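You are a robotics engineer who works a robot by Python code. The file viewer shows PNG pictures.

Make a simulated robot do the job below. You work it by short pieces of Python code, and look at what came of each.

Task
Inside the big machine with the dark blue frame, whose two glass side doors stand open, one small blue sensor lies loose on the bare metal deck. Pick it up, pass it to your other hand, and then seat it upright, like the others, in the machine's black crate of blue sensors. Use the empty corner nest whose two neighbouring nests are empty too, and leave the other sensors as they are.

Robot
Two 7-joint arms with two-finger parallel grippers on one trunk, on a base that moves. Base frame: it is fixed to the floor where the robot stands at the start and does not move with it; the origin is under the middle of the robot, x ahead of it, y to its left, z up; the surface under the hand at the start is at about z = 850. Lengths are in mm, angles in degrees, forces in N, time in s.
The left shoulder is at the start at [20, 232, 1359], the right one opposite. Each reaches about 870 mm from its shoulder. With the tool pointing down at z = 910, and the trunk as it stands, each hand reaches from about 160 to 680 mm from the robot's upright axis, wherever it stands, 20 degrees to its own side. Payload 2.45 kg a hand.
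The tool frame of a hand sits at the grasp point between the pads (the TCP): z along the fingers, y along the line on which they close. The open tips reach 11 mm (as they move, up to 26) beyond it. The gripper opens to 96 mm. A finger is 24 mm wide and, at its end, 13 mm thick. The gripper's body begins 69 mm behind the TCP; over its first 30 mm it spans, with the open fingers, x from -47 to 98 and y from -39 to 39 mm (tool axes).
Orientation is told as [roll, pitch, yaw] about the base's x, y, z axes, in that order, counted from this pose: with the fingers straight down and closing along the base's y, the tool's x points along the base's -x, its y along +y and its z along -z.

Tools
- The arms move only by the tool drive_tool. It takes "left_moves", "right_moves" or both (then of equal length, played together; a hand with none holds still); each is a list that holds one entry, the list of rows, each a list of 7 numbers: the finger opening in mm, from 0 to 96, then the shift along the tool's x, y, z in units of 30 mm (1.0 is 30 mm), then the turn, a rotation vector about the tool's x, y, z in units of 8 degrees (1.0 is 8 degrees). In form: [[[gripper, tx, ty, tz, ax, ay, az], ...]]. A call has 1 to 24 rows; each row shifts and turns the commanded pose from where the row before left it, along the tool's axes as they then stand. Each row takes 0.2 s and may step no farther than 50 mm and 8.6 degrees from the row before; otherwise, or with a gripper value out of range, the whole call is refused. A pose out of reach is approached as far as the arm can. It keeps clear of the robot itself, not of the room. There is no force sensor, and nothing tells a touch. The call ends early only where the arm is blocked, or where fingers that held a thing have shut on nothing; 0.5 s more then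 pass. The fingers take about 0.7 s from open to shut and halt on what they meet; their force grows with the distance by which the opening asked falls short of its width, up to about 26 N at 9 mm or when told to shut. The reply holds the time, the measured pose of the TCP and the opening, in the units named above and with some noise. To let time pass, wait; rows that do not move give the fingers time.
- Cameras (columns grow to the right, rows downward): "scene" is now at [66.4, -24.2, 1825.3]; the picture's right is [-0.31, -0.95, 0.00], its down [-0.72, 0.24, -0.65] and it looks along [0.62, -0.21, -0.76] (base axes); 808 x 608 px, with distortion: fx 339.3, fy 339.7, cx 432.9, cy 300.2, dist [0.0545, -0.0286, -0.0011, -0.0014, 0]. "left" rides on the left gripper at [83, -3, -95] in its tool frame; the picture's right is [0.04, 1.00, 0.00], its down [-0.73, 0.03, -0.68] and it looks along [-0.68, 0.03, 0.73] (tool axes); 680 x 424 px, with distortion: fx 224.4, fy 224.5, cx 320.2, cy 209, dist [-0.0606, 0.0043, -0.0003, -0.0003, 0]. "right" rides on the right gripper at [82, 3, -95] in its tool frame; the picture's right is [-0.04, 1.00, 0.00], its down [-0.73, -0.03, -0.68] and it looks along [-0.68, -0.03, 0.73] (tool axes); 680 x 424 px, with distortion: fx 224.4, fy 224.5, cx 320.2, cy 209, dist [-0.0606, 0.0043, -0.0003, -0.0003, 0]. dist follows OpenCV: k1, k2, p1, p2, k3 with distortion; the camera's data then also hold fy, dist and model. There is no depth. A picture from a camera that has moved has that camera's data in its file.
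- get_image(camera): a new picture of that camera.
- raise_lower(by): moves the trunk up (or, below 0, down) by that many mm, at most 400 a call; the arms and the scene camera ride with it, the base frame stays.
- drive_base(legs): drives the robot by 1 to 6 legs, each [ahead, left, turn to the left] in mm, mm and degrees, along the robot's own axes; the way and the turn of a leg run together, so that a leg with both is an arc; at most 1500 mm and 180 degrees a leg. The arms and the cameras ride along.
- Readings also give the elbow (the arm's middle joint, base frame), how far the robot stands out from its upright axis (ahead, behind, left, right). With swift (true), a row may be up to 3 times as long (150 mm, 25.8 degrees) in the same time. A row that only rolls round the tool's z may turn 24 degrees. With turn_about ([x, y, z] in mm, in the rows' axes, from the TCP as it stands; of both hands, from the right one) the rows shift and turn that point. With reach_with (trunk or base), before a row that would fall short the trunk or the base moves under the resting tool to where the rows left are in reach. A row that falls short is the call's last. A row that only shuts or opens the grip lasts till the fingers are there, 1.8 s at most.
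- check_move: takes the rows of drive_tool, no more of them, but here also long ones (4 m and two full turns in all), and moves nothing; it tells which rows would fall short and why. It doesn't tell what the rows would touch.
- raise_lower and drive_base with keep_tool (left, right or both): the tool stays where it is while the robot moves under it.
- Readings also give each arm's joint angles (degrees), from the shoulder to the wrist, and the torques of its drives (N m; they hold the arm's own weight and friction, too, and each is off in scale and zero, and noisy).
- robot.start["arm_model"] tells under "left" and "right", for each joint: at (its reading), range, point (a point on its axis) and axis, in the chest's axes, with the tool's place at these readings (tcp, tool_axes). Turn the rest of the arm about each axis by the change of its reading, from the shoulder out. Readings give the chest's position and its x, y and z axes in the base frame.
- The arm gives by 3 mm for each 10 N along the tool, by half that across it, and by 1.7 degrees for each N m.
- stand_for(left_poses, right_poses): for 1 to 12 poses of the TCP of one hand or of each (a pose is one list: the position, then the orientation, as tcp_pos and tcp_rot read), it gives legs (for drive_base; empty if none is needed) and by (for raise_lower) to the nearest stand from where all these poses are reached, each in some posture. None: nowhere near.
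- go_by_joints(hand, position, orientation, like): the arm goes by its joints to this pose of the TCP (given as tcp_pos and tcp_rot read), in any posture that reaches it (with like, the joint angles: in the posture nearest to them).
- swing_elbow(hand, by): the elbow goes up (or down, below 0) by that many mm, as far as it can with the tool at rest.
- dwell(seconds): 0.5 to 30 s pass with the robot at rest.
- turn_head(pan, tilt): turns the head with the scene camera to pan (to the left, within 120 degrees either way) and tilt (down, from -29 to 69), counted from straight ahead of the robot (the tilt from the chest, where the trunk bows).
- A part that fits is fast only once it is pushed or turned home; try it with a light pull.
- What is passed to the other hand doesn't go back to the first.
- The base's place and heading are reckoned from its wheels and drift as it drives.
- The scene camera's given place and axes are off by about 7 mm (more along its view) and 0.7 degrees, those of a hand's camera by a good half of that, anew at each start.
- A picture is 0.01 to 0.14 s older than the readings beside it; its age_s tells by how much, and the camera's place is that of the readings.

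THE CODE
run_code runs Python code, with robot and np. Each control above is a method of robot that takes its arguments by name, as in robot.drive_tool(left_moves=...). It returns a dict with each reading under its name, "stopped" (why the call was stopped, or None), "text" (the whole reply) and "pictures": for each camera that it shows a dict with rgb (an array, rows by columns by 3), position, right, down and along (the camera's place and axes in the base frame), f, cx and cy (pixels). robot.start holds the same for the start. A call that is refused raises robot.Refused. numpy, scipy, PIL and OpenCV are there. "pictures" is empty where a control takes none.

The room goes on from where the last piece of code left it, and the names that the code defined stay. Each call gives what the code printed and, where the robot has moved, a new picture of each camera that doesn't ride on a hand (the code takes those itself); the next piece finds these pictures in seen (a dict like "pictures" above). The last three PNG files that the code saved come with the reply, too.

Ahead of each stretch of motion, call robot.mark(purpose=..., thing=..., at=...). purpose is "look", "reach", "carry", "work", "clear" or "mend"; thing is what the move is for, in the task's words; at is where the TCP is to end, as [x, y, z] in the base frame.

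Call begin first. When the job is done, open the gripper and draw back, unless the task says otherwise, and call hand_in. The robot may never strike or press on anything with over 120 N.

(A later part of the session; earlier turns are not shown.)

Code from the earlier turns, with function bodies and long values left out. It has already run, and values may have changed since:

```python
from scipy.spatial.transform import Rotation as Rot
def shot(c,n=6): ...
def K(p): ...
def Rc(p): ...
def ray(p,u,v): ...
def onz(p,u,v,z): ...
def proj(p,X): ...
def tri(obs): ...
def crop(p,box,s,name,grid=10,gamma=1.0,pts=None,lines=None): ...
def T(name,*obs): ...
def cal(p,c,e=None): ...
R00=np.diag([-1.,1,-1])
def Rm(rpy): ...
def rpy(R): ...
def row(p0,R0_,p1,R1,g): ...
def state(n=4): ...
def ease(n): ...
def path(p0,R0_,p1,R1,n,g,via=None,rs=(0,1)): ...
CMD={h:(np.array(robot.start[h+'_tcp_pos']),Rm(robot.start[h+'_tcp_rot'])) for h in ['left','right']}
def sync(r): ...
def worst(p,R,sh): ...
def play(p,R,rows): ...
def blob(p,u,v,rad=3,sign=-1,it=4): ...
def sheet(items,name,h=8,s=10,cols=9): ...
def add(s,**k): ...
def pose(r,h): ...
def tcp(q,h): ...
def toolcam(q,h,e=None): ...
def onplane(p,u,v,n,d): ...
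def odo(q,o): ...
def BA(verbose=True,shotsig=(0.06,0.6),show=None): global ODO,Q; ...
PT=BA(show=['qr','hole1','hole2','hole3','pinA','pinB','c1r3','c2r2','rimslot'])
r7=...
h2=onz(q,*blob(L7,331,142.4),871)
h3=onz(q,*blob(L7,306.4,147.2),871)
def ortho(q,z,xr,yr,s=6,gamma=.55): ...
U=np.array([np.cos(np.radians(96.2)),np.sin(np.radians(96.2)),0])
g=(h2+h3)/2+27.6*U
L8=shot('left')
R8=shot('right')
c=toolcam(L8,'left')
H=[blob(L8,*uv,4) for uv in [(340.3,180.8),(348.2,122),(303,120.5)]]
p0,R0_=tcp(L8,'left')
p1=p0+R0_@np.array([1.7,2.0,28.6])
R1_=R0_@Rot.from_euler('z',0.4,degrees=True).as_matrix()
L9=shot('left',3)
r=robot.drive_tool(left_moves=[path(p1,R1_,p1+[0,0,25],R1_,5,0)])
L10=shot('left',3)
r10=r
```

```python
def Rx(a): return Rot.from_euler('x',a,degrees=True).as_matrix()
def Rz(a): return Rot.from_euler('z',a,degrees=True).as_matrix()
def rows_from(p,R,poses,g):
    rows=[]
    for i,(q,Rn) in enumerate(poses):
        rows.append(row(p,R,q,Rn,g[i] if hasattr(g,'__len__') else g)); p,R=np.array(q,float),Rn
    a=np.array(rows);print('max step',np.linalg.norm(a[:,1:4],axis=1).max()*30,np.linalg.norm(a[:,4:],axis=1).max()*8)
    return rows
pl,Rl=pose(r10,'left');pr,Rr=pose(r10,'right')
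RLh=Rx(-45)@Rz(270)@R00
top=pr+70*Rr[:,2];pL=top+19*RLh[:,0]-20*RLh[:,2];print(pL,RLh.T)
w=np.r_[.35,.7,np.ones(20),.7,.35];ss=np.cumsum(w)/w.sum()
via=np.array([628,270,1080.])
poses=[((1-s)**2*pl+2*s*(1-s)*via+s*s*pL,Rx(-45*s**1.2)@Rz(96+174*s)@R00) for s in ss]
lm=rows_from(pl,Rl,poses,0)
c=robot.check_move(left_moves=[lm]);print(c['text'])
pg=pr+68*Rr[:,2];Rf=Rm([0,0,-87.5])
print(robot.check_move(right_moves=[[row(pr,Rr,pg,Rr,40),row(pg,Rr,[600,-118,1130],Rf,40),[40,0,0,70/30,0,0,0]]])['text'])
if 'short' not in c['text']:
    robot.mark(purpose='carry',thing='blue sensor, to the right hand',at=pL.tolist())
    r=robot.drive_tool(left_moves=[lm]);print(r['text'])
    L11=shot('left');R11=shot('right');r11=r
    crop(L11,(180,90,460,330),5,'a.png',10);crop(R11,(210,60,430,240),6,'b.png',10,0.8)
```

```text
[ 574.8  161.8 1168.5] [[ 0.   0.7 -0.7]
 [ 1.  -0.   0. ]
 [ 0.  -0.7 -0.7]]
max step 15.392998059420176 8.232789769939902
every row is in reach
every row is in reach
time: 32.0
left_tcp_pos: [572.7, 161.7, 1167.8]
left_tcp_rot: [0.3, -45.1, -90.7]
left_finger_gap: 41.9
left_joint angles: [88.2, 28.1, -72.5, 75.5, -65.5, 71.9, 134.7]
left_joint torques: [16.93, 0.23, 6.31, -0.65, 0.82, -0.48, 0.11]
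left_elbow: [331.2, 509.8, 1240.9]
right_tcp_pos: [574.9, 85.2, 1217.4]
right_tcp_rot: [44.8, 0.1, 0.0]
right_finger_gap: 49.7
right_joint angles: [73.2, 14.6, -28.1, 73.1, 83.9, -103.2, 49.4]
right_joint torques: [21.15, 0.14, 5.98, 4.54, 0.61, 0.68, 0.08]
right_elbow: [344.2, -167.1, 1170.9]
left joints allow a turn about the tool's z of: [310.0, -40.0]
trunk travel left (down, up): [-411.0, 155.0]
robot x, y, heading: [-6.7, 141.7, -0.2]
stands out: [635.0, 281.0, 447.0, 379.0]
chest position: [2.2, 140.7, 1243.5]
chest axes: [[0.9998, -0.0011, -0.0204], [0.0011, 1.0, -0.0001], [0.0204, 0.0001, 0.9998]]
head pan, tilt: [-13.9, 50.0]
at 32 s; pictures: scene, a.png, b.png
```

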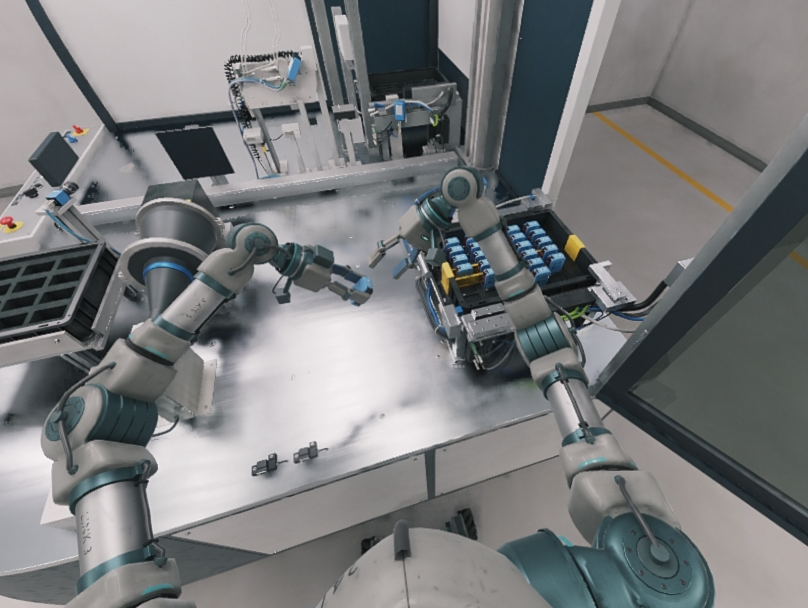

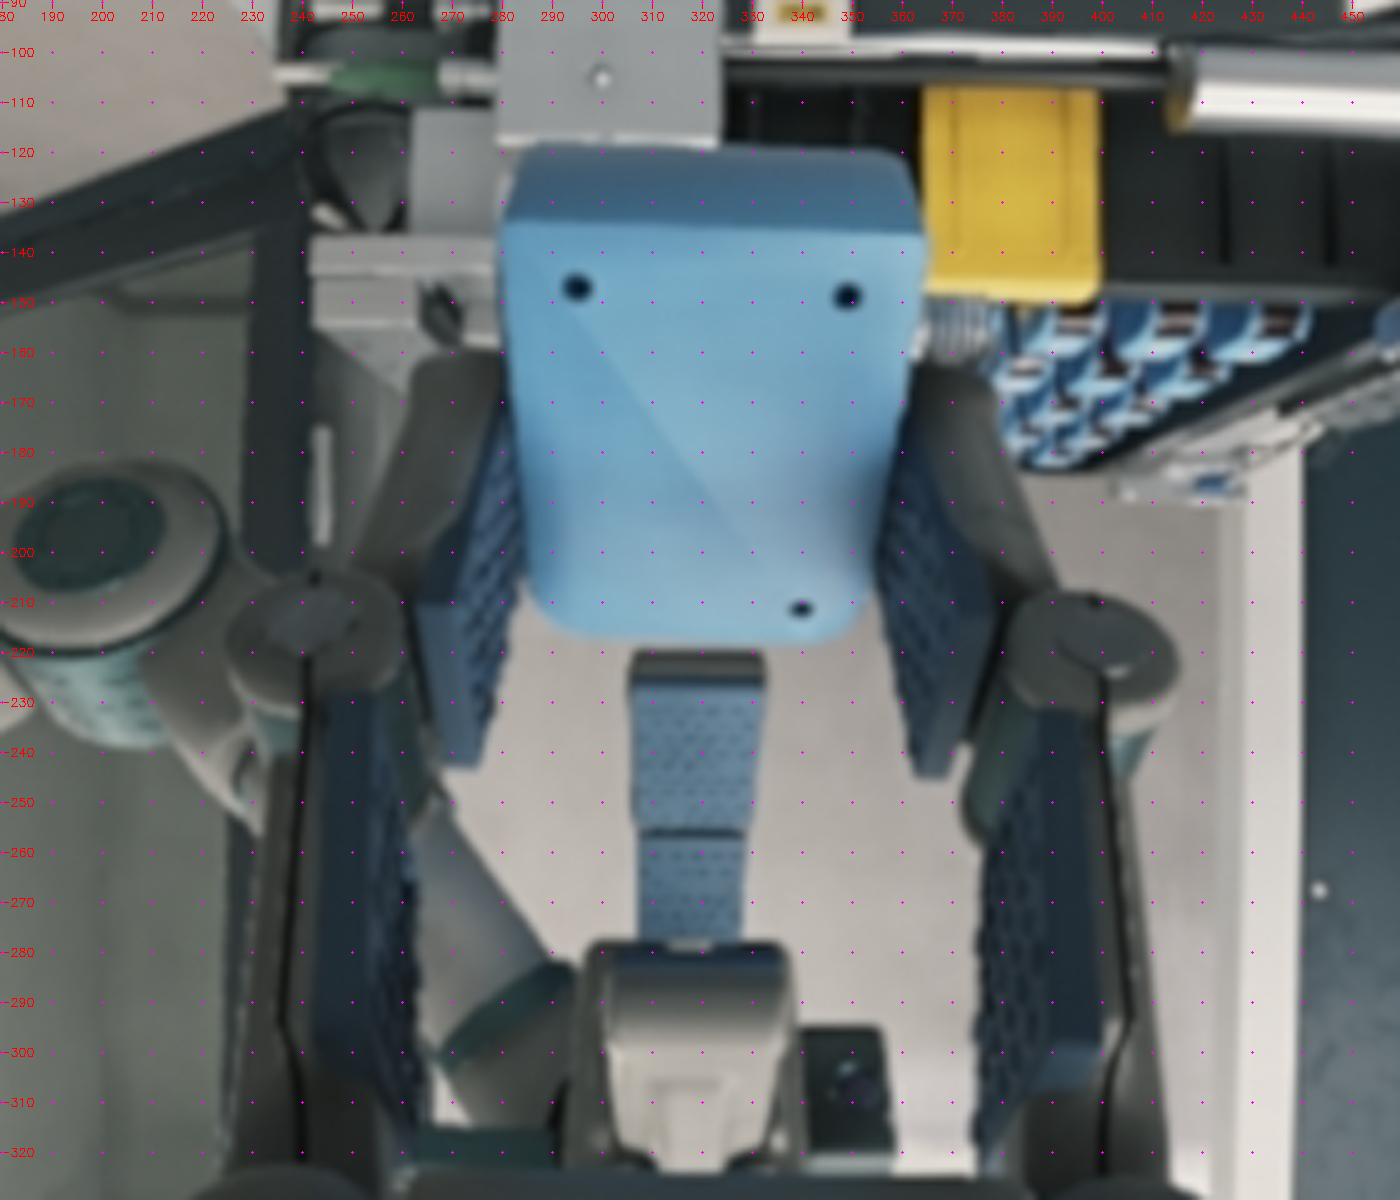

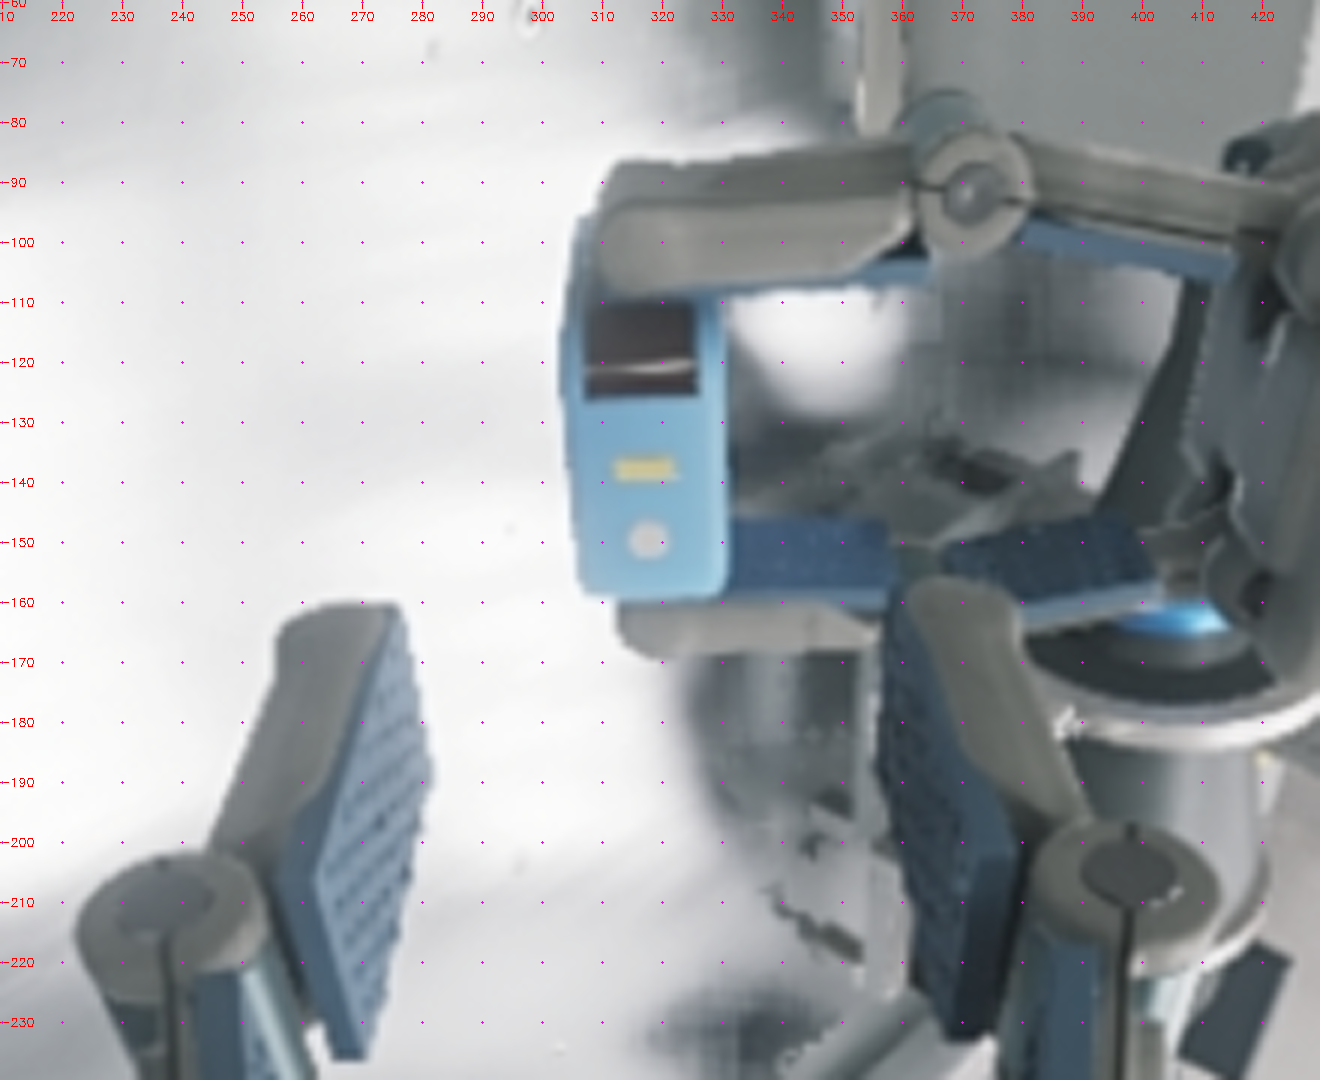

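```python
pl,Rl=tcp(L11,'left');pr,Rr=tcp(R11,'right');print(pl,rpy(Rl),pr,rpy(Rr))
cl=toolcam(L11,'left');cr=toolcam(R11,'right')
H=[blob(L11,*uv,4) for uv in [(339.7,211.3),(349,148.8),(295,147)]];print(H)
for z in (9,10,11,12):
    X=[onz(cl,*uv,z) for uv in H];print(z,X,np.linalg.norm(X[0]-X[1]).round(2),np.linalg.norm(X[2]-X[1]).round(2))
zt=10.3
for uv in [(320,134.8),(320,217.5),(280.5,140),(364.7,142),(285,200),(355,202)]: print(uv,onz(cl,*uv,zt))
xb=onz(cl,320,134.8,zt)[0];print('far bottom edge',onplane(cl,320,118.7,[1,0,0],xb))
toR=lambda X:Rr.T@(pl+Rl@np.array(X,float)-pr)
print('top centre in right tool',toR([-18.5,0,20.8]))
ztop=toR([-18.5,0,20.8])[2]
for nm,uv in dict(led=(317,137.7),btn=(317.7,149.6),l=(304.3,138),r=(330.7,137),w1=(307.2,126.2),w2=(326,125.4)).items(): print(nm,onz(cr,*uv,ztop))
Rg=np.array([-Rl[:,1],-Rl[:,2],Rl[:,0]]).T;print(Rot.from_matrix(Rr.T@Rg).as_rotvec(degrees=True))
toL=lambda X:Rl.T@(pr+Rr@np.array(X,float)-pl)
print('right lower tip in left pic',proj(cl,[toL([12,-24.85,23.3]),toL([-12,-24.85,23.3])]))
```

```text
[ 573.4  162.2 1168. ] [  0.3 -45.2 -90.7] [ 574.7   85.2 1217.9] [44.8  0.2 -0.1]
[(339.82, 211.38), (349.08, 148.87), (295.1, 147.1)]
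9 [array([-12.5,  12.3,   9. ]), array([28.3, 12.7,  9. ]), array([ 28.2, -12.9,   9. ])] 40.82 25.62
10 [array([-13.4,  12.4,  10. ]), array([27.8, 12.9, 10. ]), array([ 27.7, -13. ,  10. ])] 41.24 25.88
11 [array([-14.4,  12.6,  11. ]), array([27.3, 13.1, 11. ]), array([ 27.2, -13.1,  11. ])] 41.66 26.14
12 [array([-15.3,  12.7,  12. ]), array([26.8, 13.2, 12. ]), array([ 26.7, -13.2,  12. ])] 42.08 26.4
(320, 134.8) [34.2 -1.3 10.3]
(320, 217.5) [-19.4   0.7  10.3]
(280.5, 140) [ 31.  -19.7  10.3]
(364.7, 142) [31.5 19.9 10.3]
(285, 200) [ -5.9 -20.   10.3]
(355, 202) [-5.9 20.6 10.3]
far bottom edge [34.2 -1.3 30.3]
top centre in right tool [ 1.4 -1.3 71.1]
led [ 2.8 -0.5 71.1]
btn [-7.8 -0.3 71.1]
l [  3.  -10.7  71.1]
r [ 3.  10.6 71.1]
w1 [12.7 -7.7 71.1]
w2 [12.8  7.  71.1]
[-0.  -0.5 -0.1]
right lower tip in left pic [[305.4 228. ]
 [332.9 228.5]]
at 32 s; pictures: none, as the robot has not moved
```

```python
pg=pr+Rr@np.array([1.2,-0.3,68]);Rg=Rr@Rot.from_rotvec([0,-0.45,0],degrees=True).as_matrix()
robot.mark(purpose='reach',thing='blue sensor in the left hand',at=pg.tolist())
r=robot.drive_tool(right_moves=[path(pr,Rr,pg,Rg,7,40)]);print(r['right_tcp_pos'],r['right_tcp_rot'],r['right_elbow'],r['stopped'],pg)
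L12=shot('left',4);R12=shot('right',4)
pl,Rl=tcp(L12,'left');pr,Rr=tcp(R12,'right');print(toR([-19.4,0,20.5]))
crop(L12,(180,90,460,330),4,'a.png',10);crop(R12,(210,100,430,280),6,'b.png',10,0.8,pts=proj(cr,[[1.5,0,2.5],[-9,0,2.5]]))
```

```text
[574.1, 133.3, 1171.1] [45.0, -0.1, -0.4] [343.5, -143.9, 1135.1] None [ 573.4  132.9 1169.4]
[-0.2 -3.1  3.1]
at 34 s; pictures: scene, a.png, b.png
```

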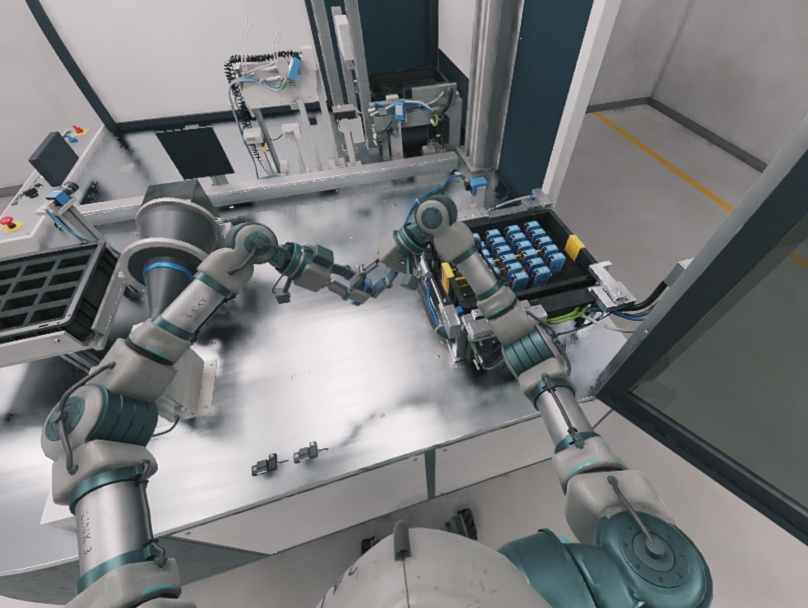

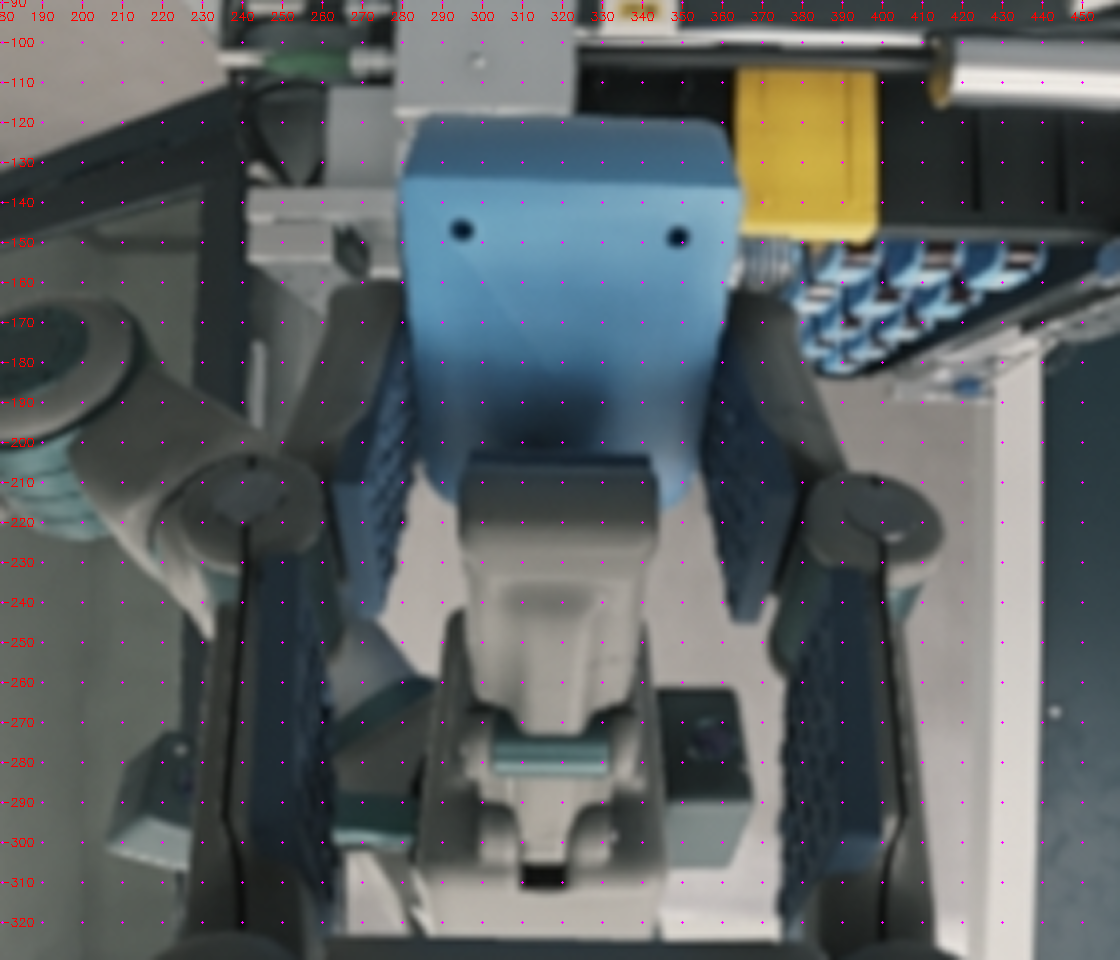

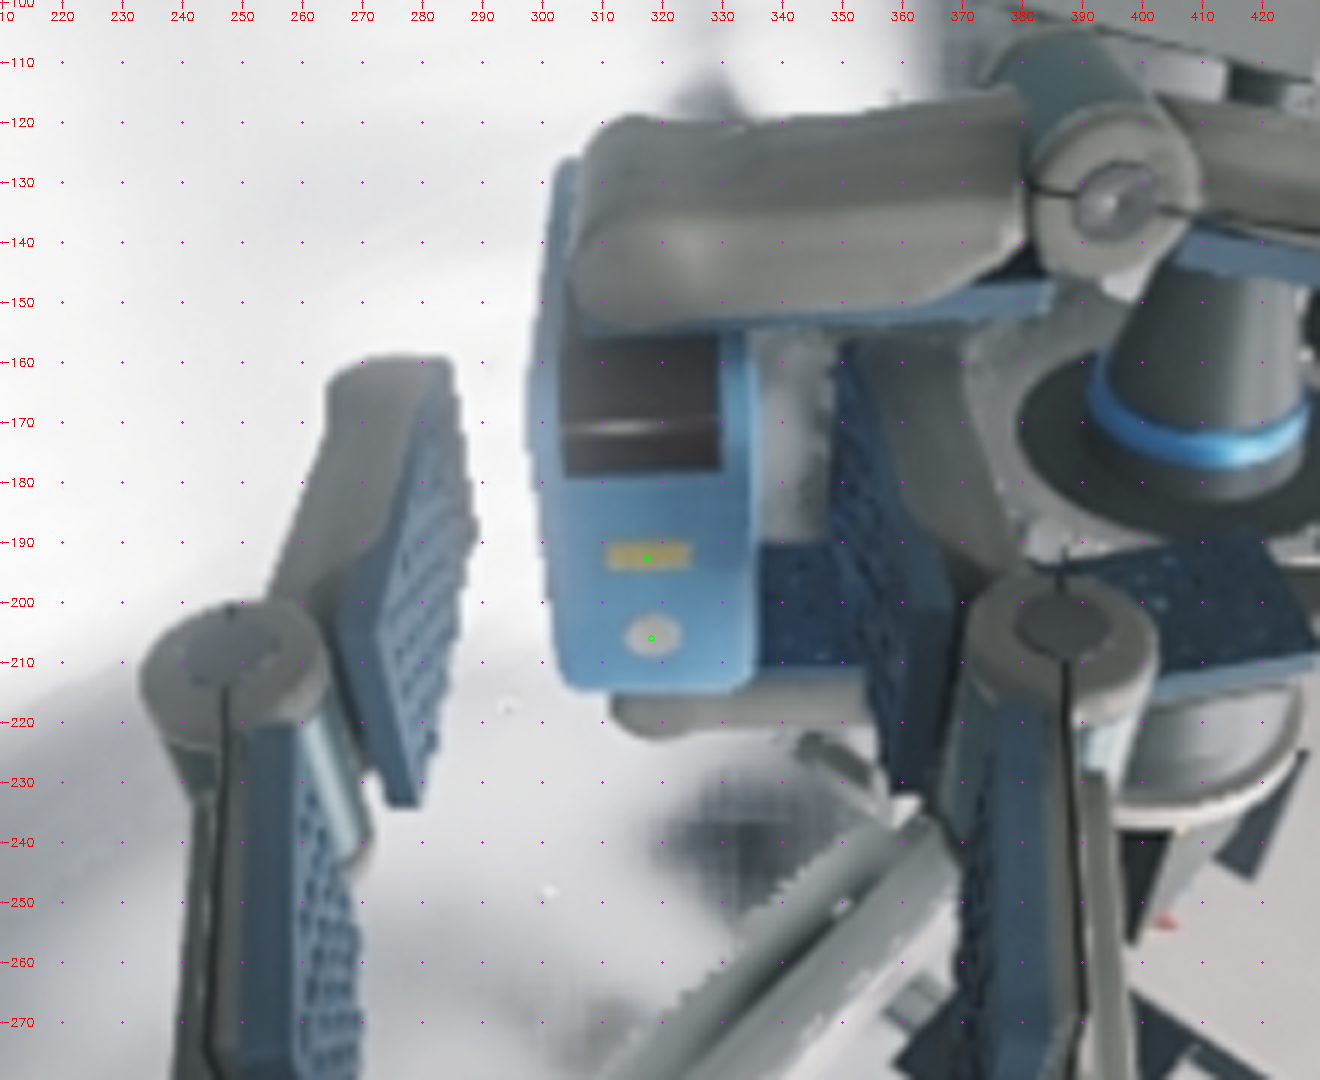

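```python
r=robot.drive_tool(right_moves=[[[0,0,0,0,0,0,0]]*3]);print(r['time'],r['right_finger_gap'],r['left_finger_gap'],r['stopped'])
L13=shot('left',4);R13=shot('right',4)
crop(L13,(220,100,430,280),5,'a.png',10)
if 17<r['right_finger_gap']<23.5:
    pl,Rl=pose(r,'left');pe=pl-110*Rl[:,2]+25*Rl[:,0]
    robot.mark(purpose='clear',thing='blue sensor, now in the right hand',at=pe.tolist())
    r=robot.drive_tool(left_moves=[[[70,0,0,0,0,0,0]]+path(pl,Rl,pe,Rl,7,70,via=[pl-60*Rl[:,2]])]);print(r['text'])
    L14=shot('left');R14=shot('right');r14=r
    crop(L14,(240,90,400,260),7,'b.png',10);crop(R14,(250,105,390,235),9,'c.png',10,0.8)
```

```text
35.6 21.6 41.9 None
time: 38.5
left_tcp_pos: [573.7, 258.5, 1228.3]
left_tcp_rot: [0.2, -45.1, -90.6]
left_finger_gap: 69.9
left_joint angles: [92.6, 36.3, -68.7, 72.8, -60.1, 82.8, 129.9]
left_joint torques: [16.5, -0.62, 5.71, -0.79, 0.88, -0.37, 0.1]
left_elbow: [307.8, 553.8, 1261.0]
right_tcp_pos: [572.7, 131.7, 1169.2]
right_tcp_rot: [44.9, 0.0, -0.2]
right_finger_gap: 21.6
right_joint angles: [68.2, 11.3, -31.0, 75.3, 79.8, -97.6, 49.7]
right_joint torques: [21.56, -0.85, 6.83, 4.72, 0.57, 0.71, 0.09]
right_elbow: [337.9, -142.4, 1139.6]
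left joints allow a turn about the tool's z of: [300.0, -50.0]
trunk travel left (down, up): [-411.0, 155.0]
robot x, y, heading: [-6.7, 141.6, -0.2]
stands out: [636.0, 282.0, 492.0, 358.0]
chest position: [2.4, 141.1, 1243.6]
chest axes: [[0.9998, -0.0011, -0.0202], [0.0011, 1.0, -0.0009], [0.0202, 0.0009, 0.9998]]
head pan, tilt: [-13.9, 50.0]
at 39 s; pictures: scene, a.png, b.png, c.png
```

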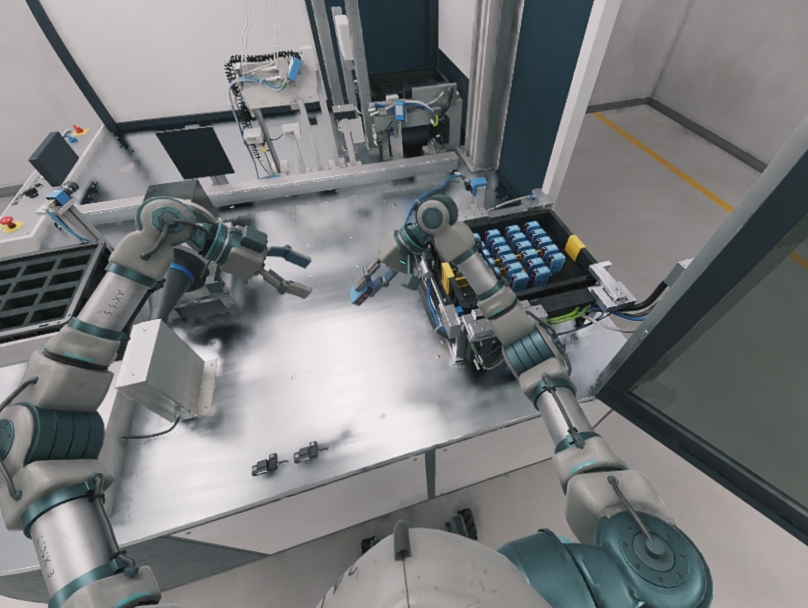

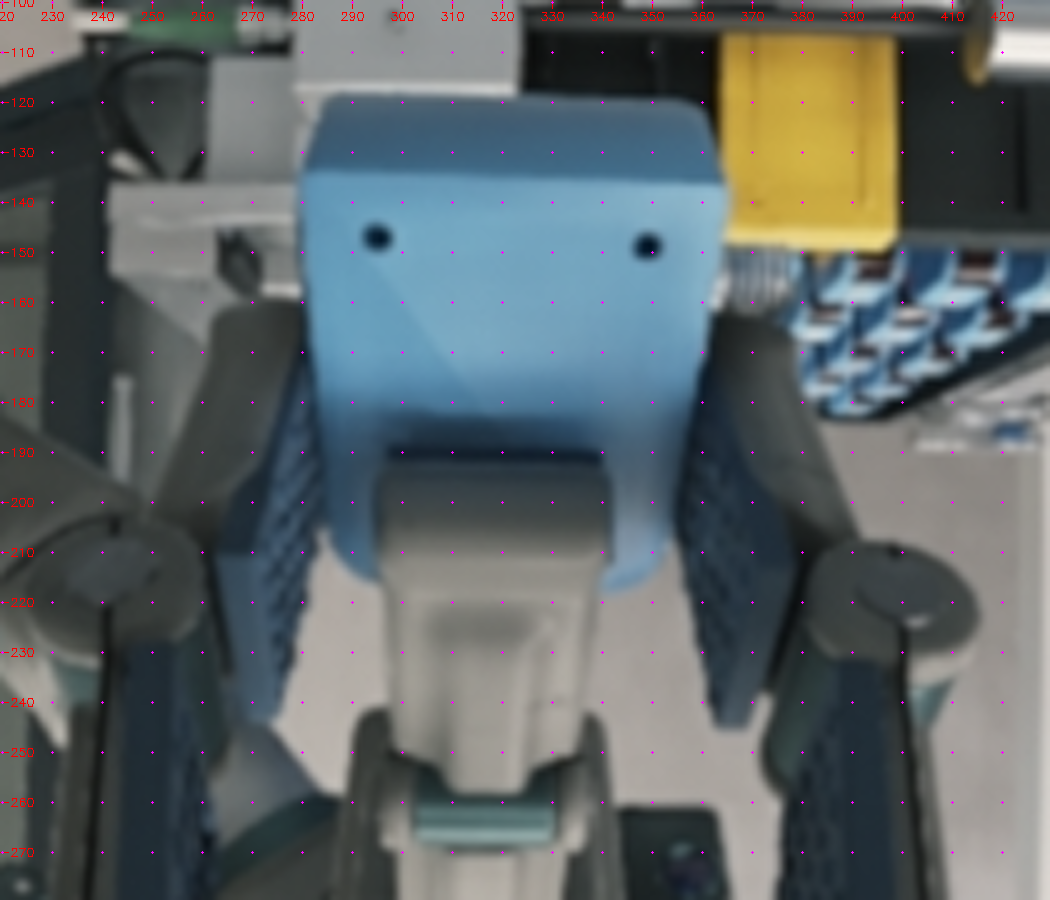

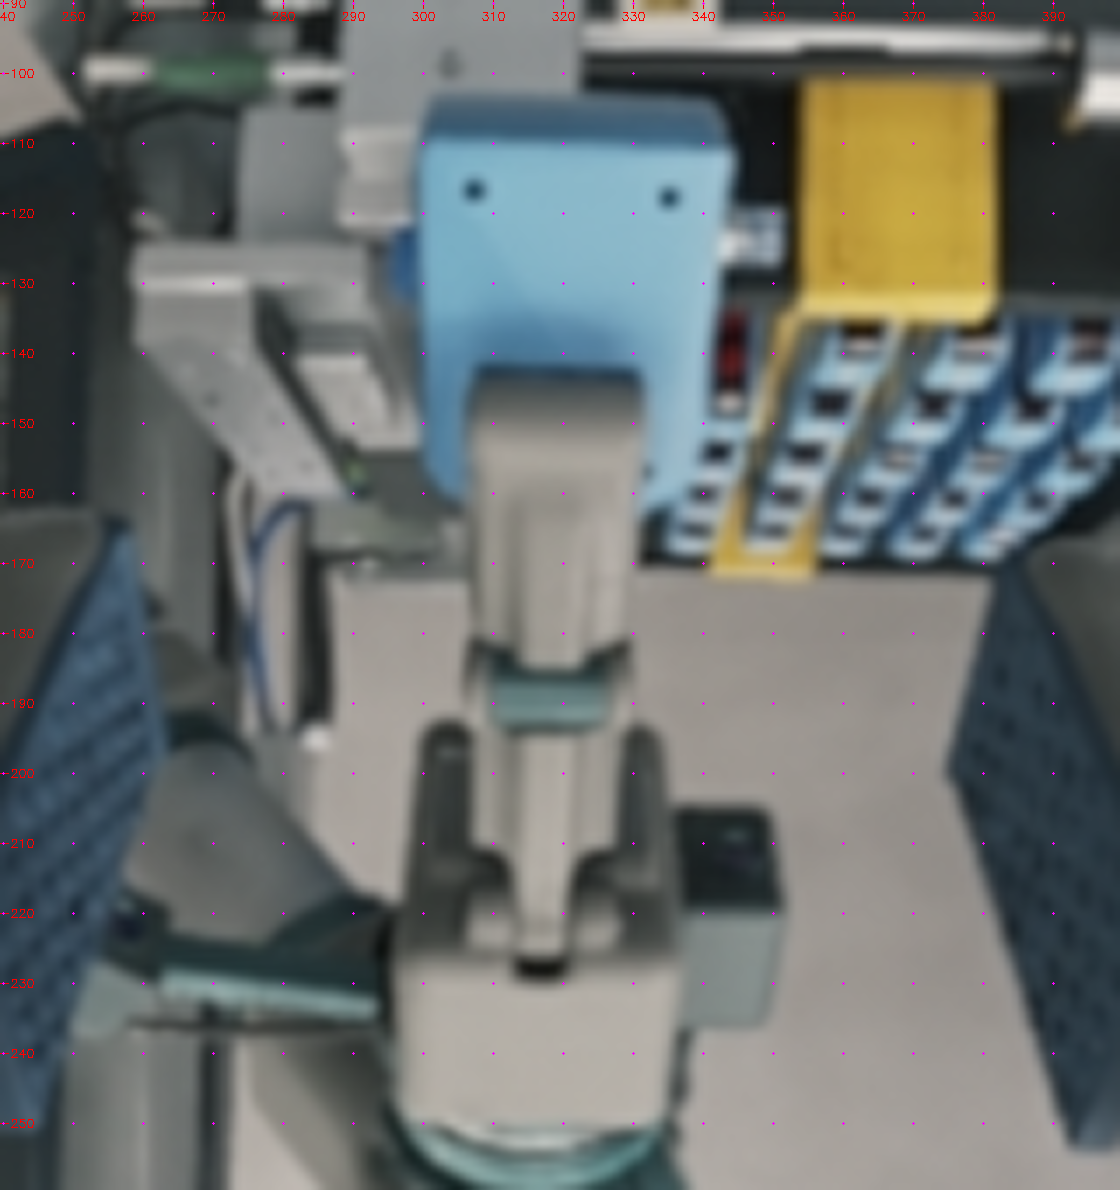

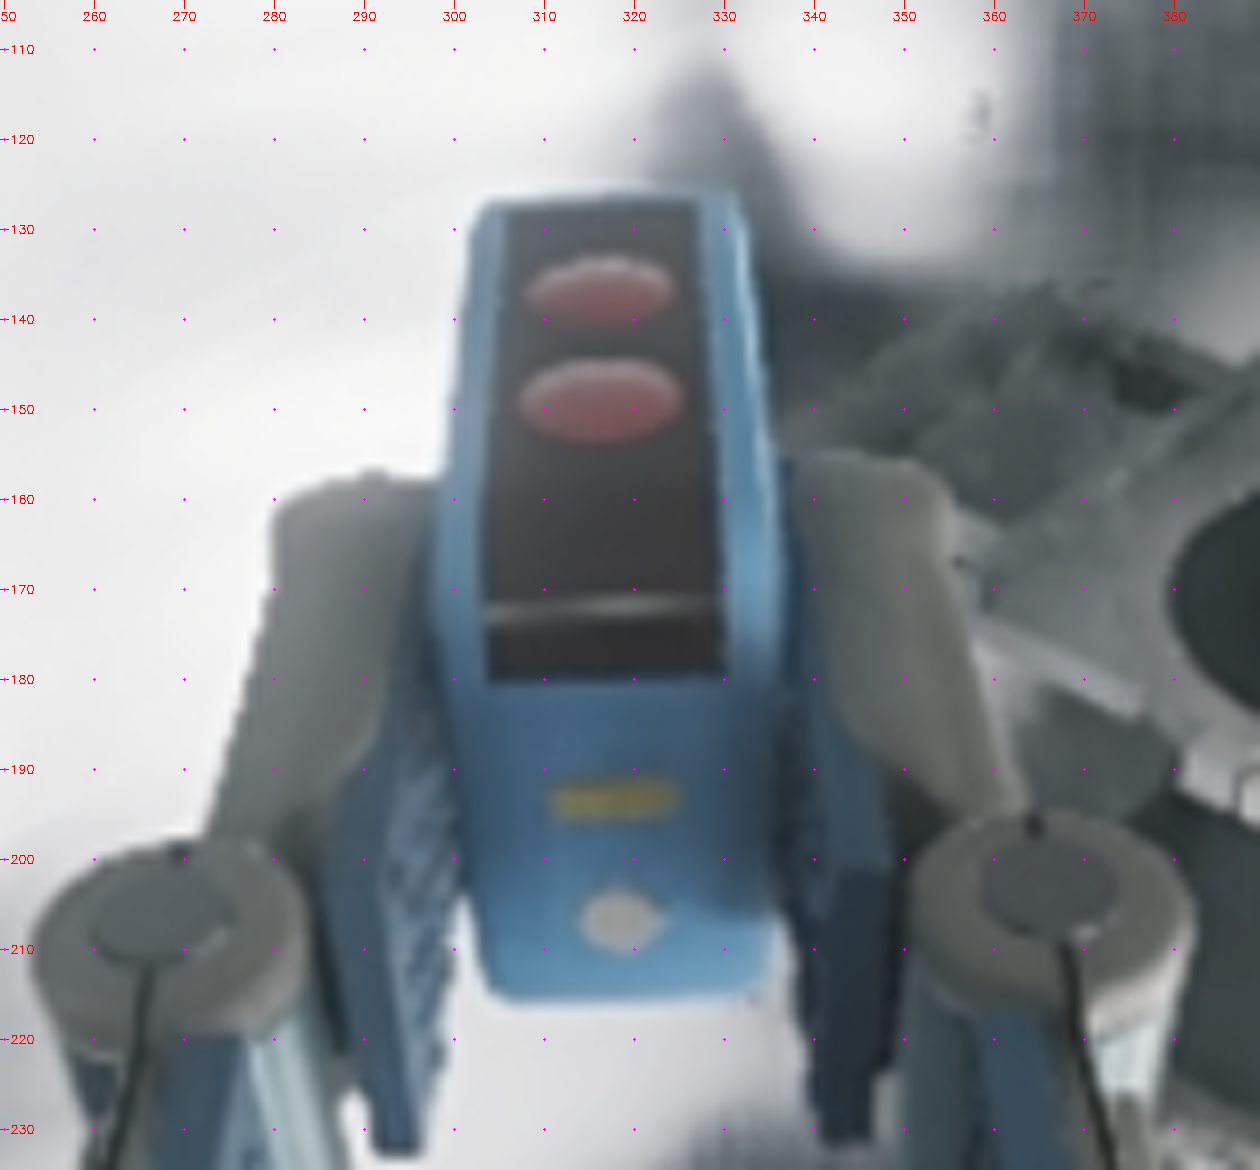

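```python
pr,Rr=pose(r14,'right');Rf=Rm([0,0,-87.5]);pe=np.array([600.5,-117.5,1165])
rm=path(pr,Rr,pe,Rf,17,0,via=[[600,-40,1215]])
c=robot.check_move(right_moves=[rm+[[0,0,0,1.0,0,0,0]]*3+[[0,0,0,.5,0,0,0]]]);print(c['text'])
cl_=[round(worst(p,R,np.array([17,-93,1243.]))) for p,R in play(pr,Rr,rm+[[0,0,0,3.4,0,0,0]])];print(cl_)
if 'short' not in c['text'] and min(cl_)>100:
    robot.mark(purpose='carry',thing='blue sensor, to the empty corner nest of the black crate',at=[600.5,-117.5,1064])
    r=robot.drive_tool(right_moves=[rm]);print(r['text'])
    R15=shot('right',10);L15=shot('left');S15=shot('scene');r15=r
    crop(R15,(0,0,680,424),2,'a.png',0,0.7);crop(R15,(230,20,430,180),7,'b.png',10,0.6);crop(L15,(260,110,420,270),7,'c.png',10,0.8)
```

```text
every row is in reach
[159, 154, 149, 143, 138, 135, 132, 130, 130, 130, 131, 132, 133, 135, 137, 138, 140, 127]
time: 42.9
left_tcp_pos: [573.6, 257.9, 1229.0]
left_tcp_rot: [0.2, -45.1, -90.6]
left_finger_gap: 69.9
left_joint angles: [92.3, 36.1, -68.3, 72.7, -60.5, 83.0, 130.0]
left_joint torques: [16.58, -0.21, 5.75, -0.93, 0.89, -0.36, 0.11]
left_elbow: [309.0, 554.2, 1262.6]
right_tcp_pos: [599.5, -118.0, 1165.9]
right_tcp_rot: [0.1, 0.1, -87.6]
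right_finger_gap: 21.6
right_joint angles: [96.4, 32.3, -75.5, 63.9, 86.4, -107.4, 119.0]
right_joint torques: [21.27, -0.76, 8.89, 1.62, -0.12, -0.13, 0.04]
right_elbow: [318.2, -250.5, 1280.1]
right joints allow a turn about the tool's z of: [50.0, -290.0]
trunk travel left (down, up): [-411.0, 155.0]
robot x, y, heading: [-6.7, 141.6, -0.2]
stands out: [659.0, 281.0, 490.0, 466.0]
chest position: [2.2, 140.5, 1244.2]
chest axes: [[0.9998, -0.0011, -0.02], [0.0011, 1.0, 0.0001], [0.02, -0.0001, 0.9998]]
head pan, tilt: [-13.9, 50.0]
at 43 s; pictures: scene, a.png, b.png, c.png
```

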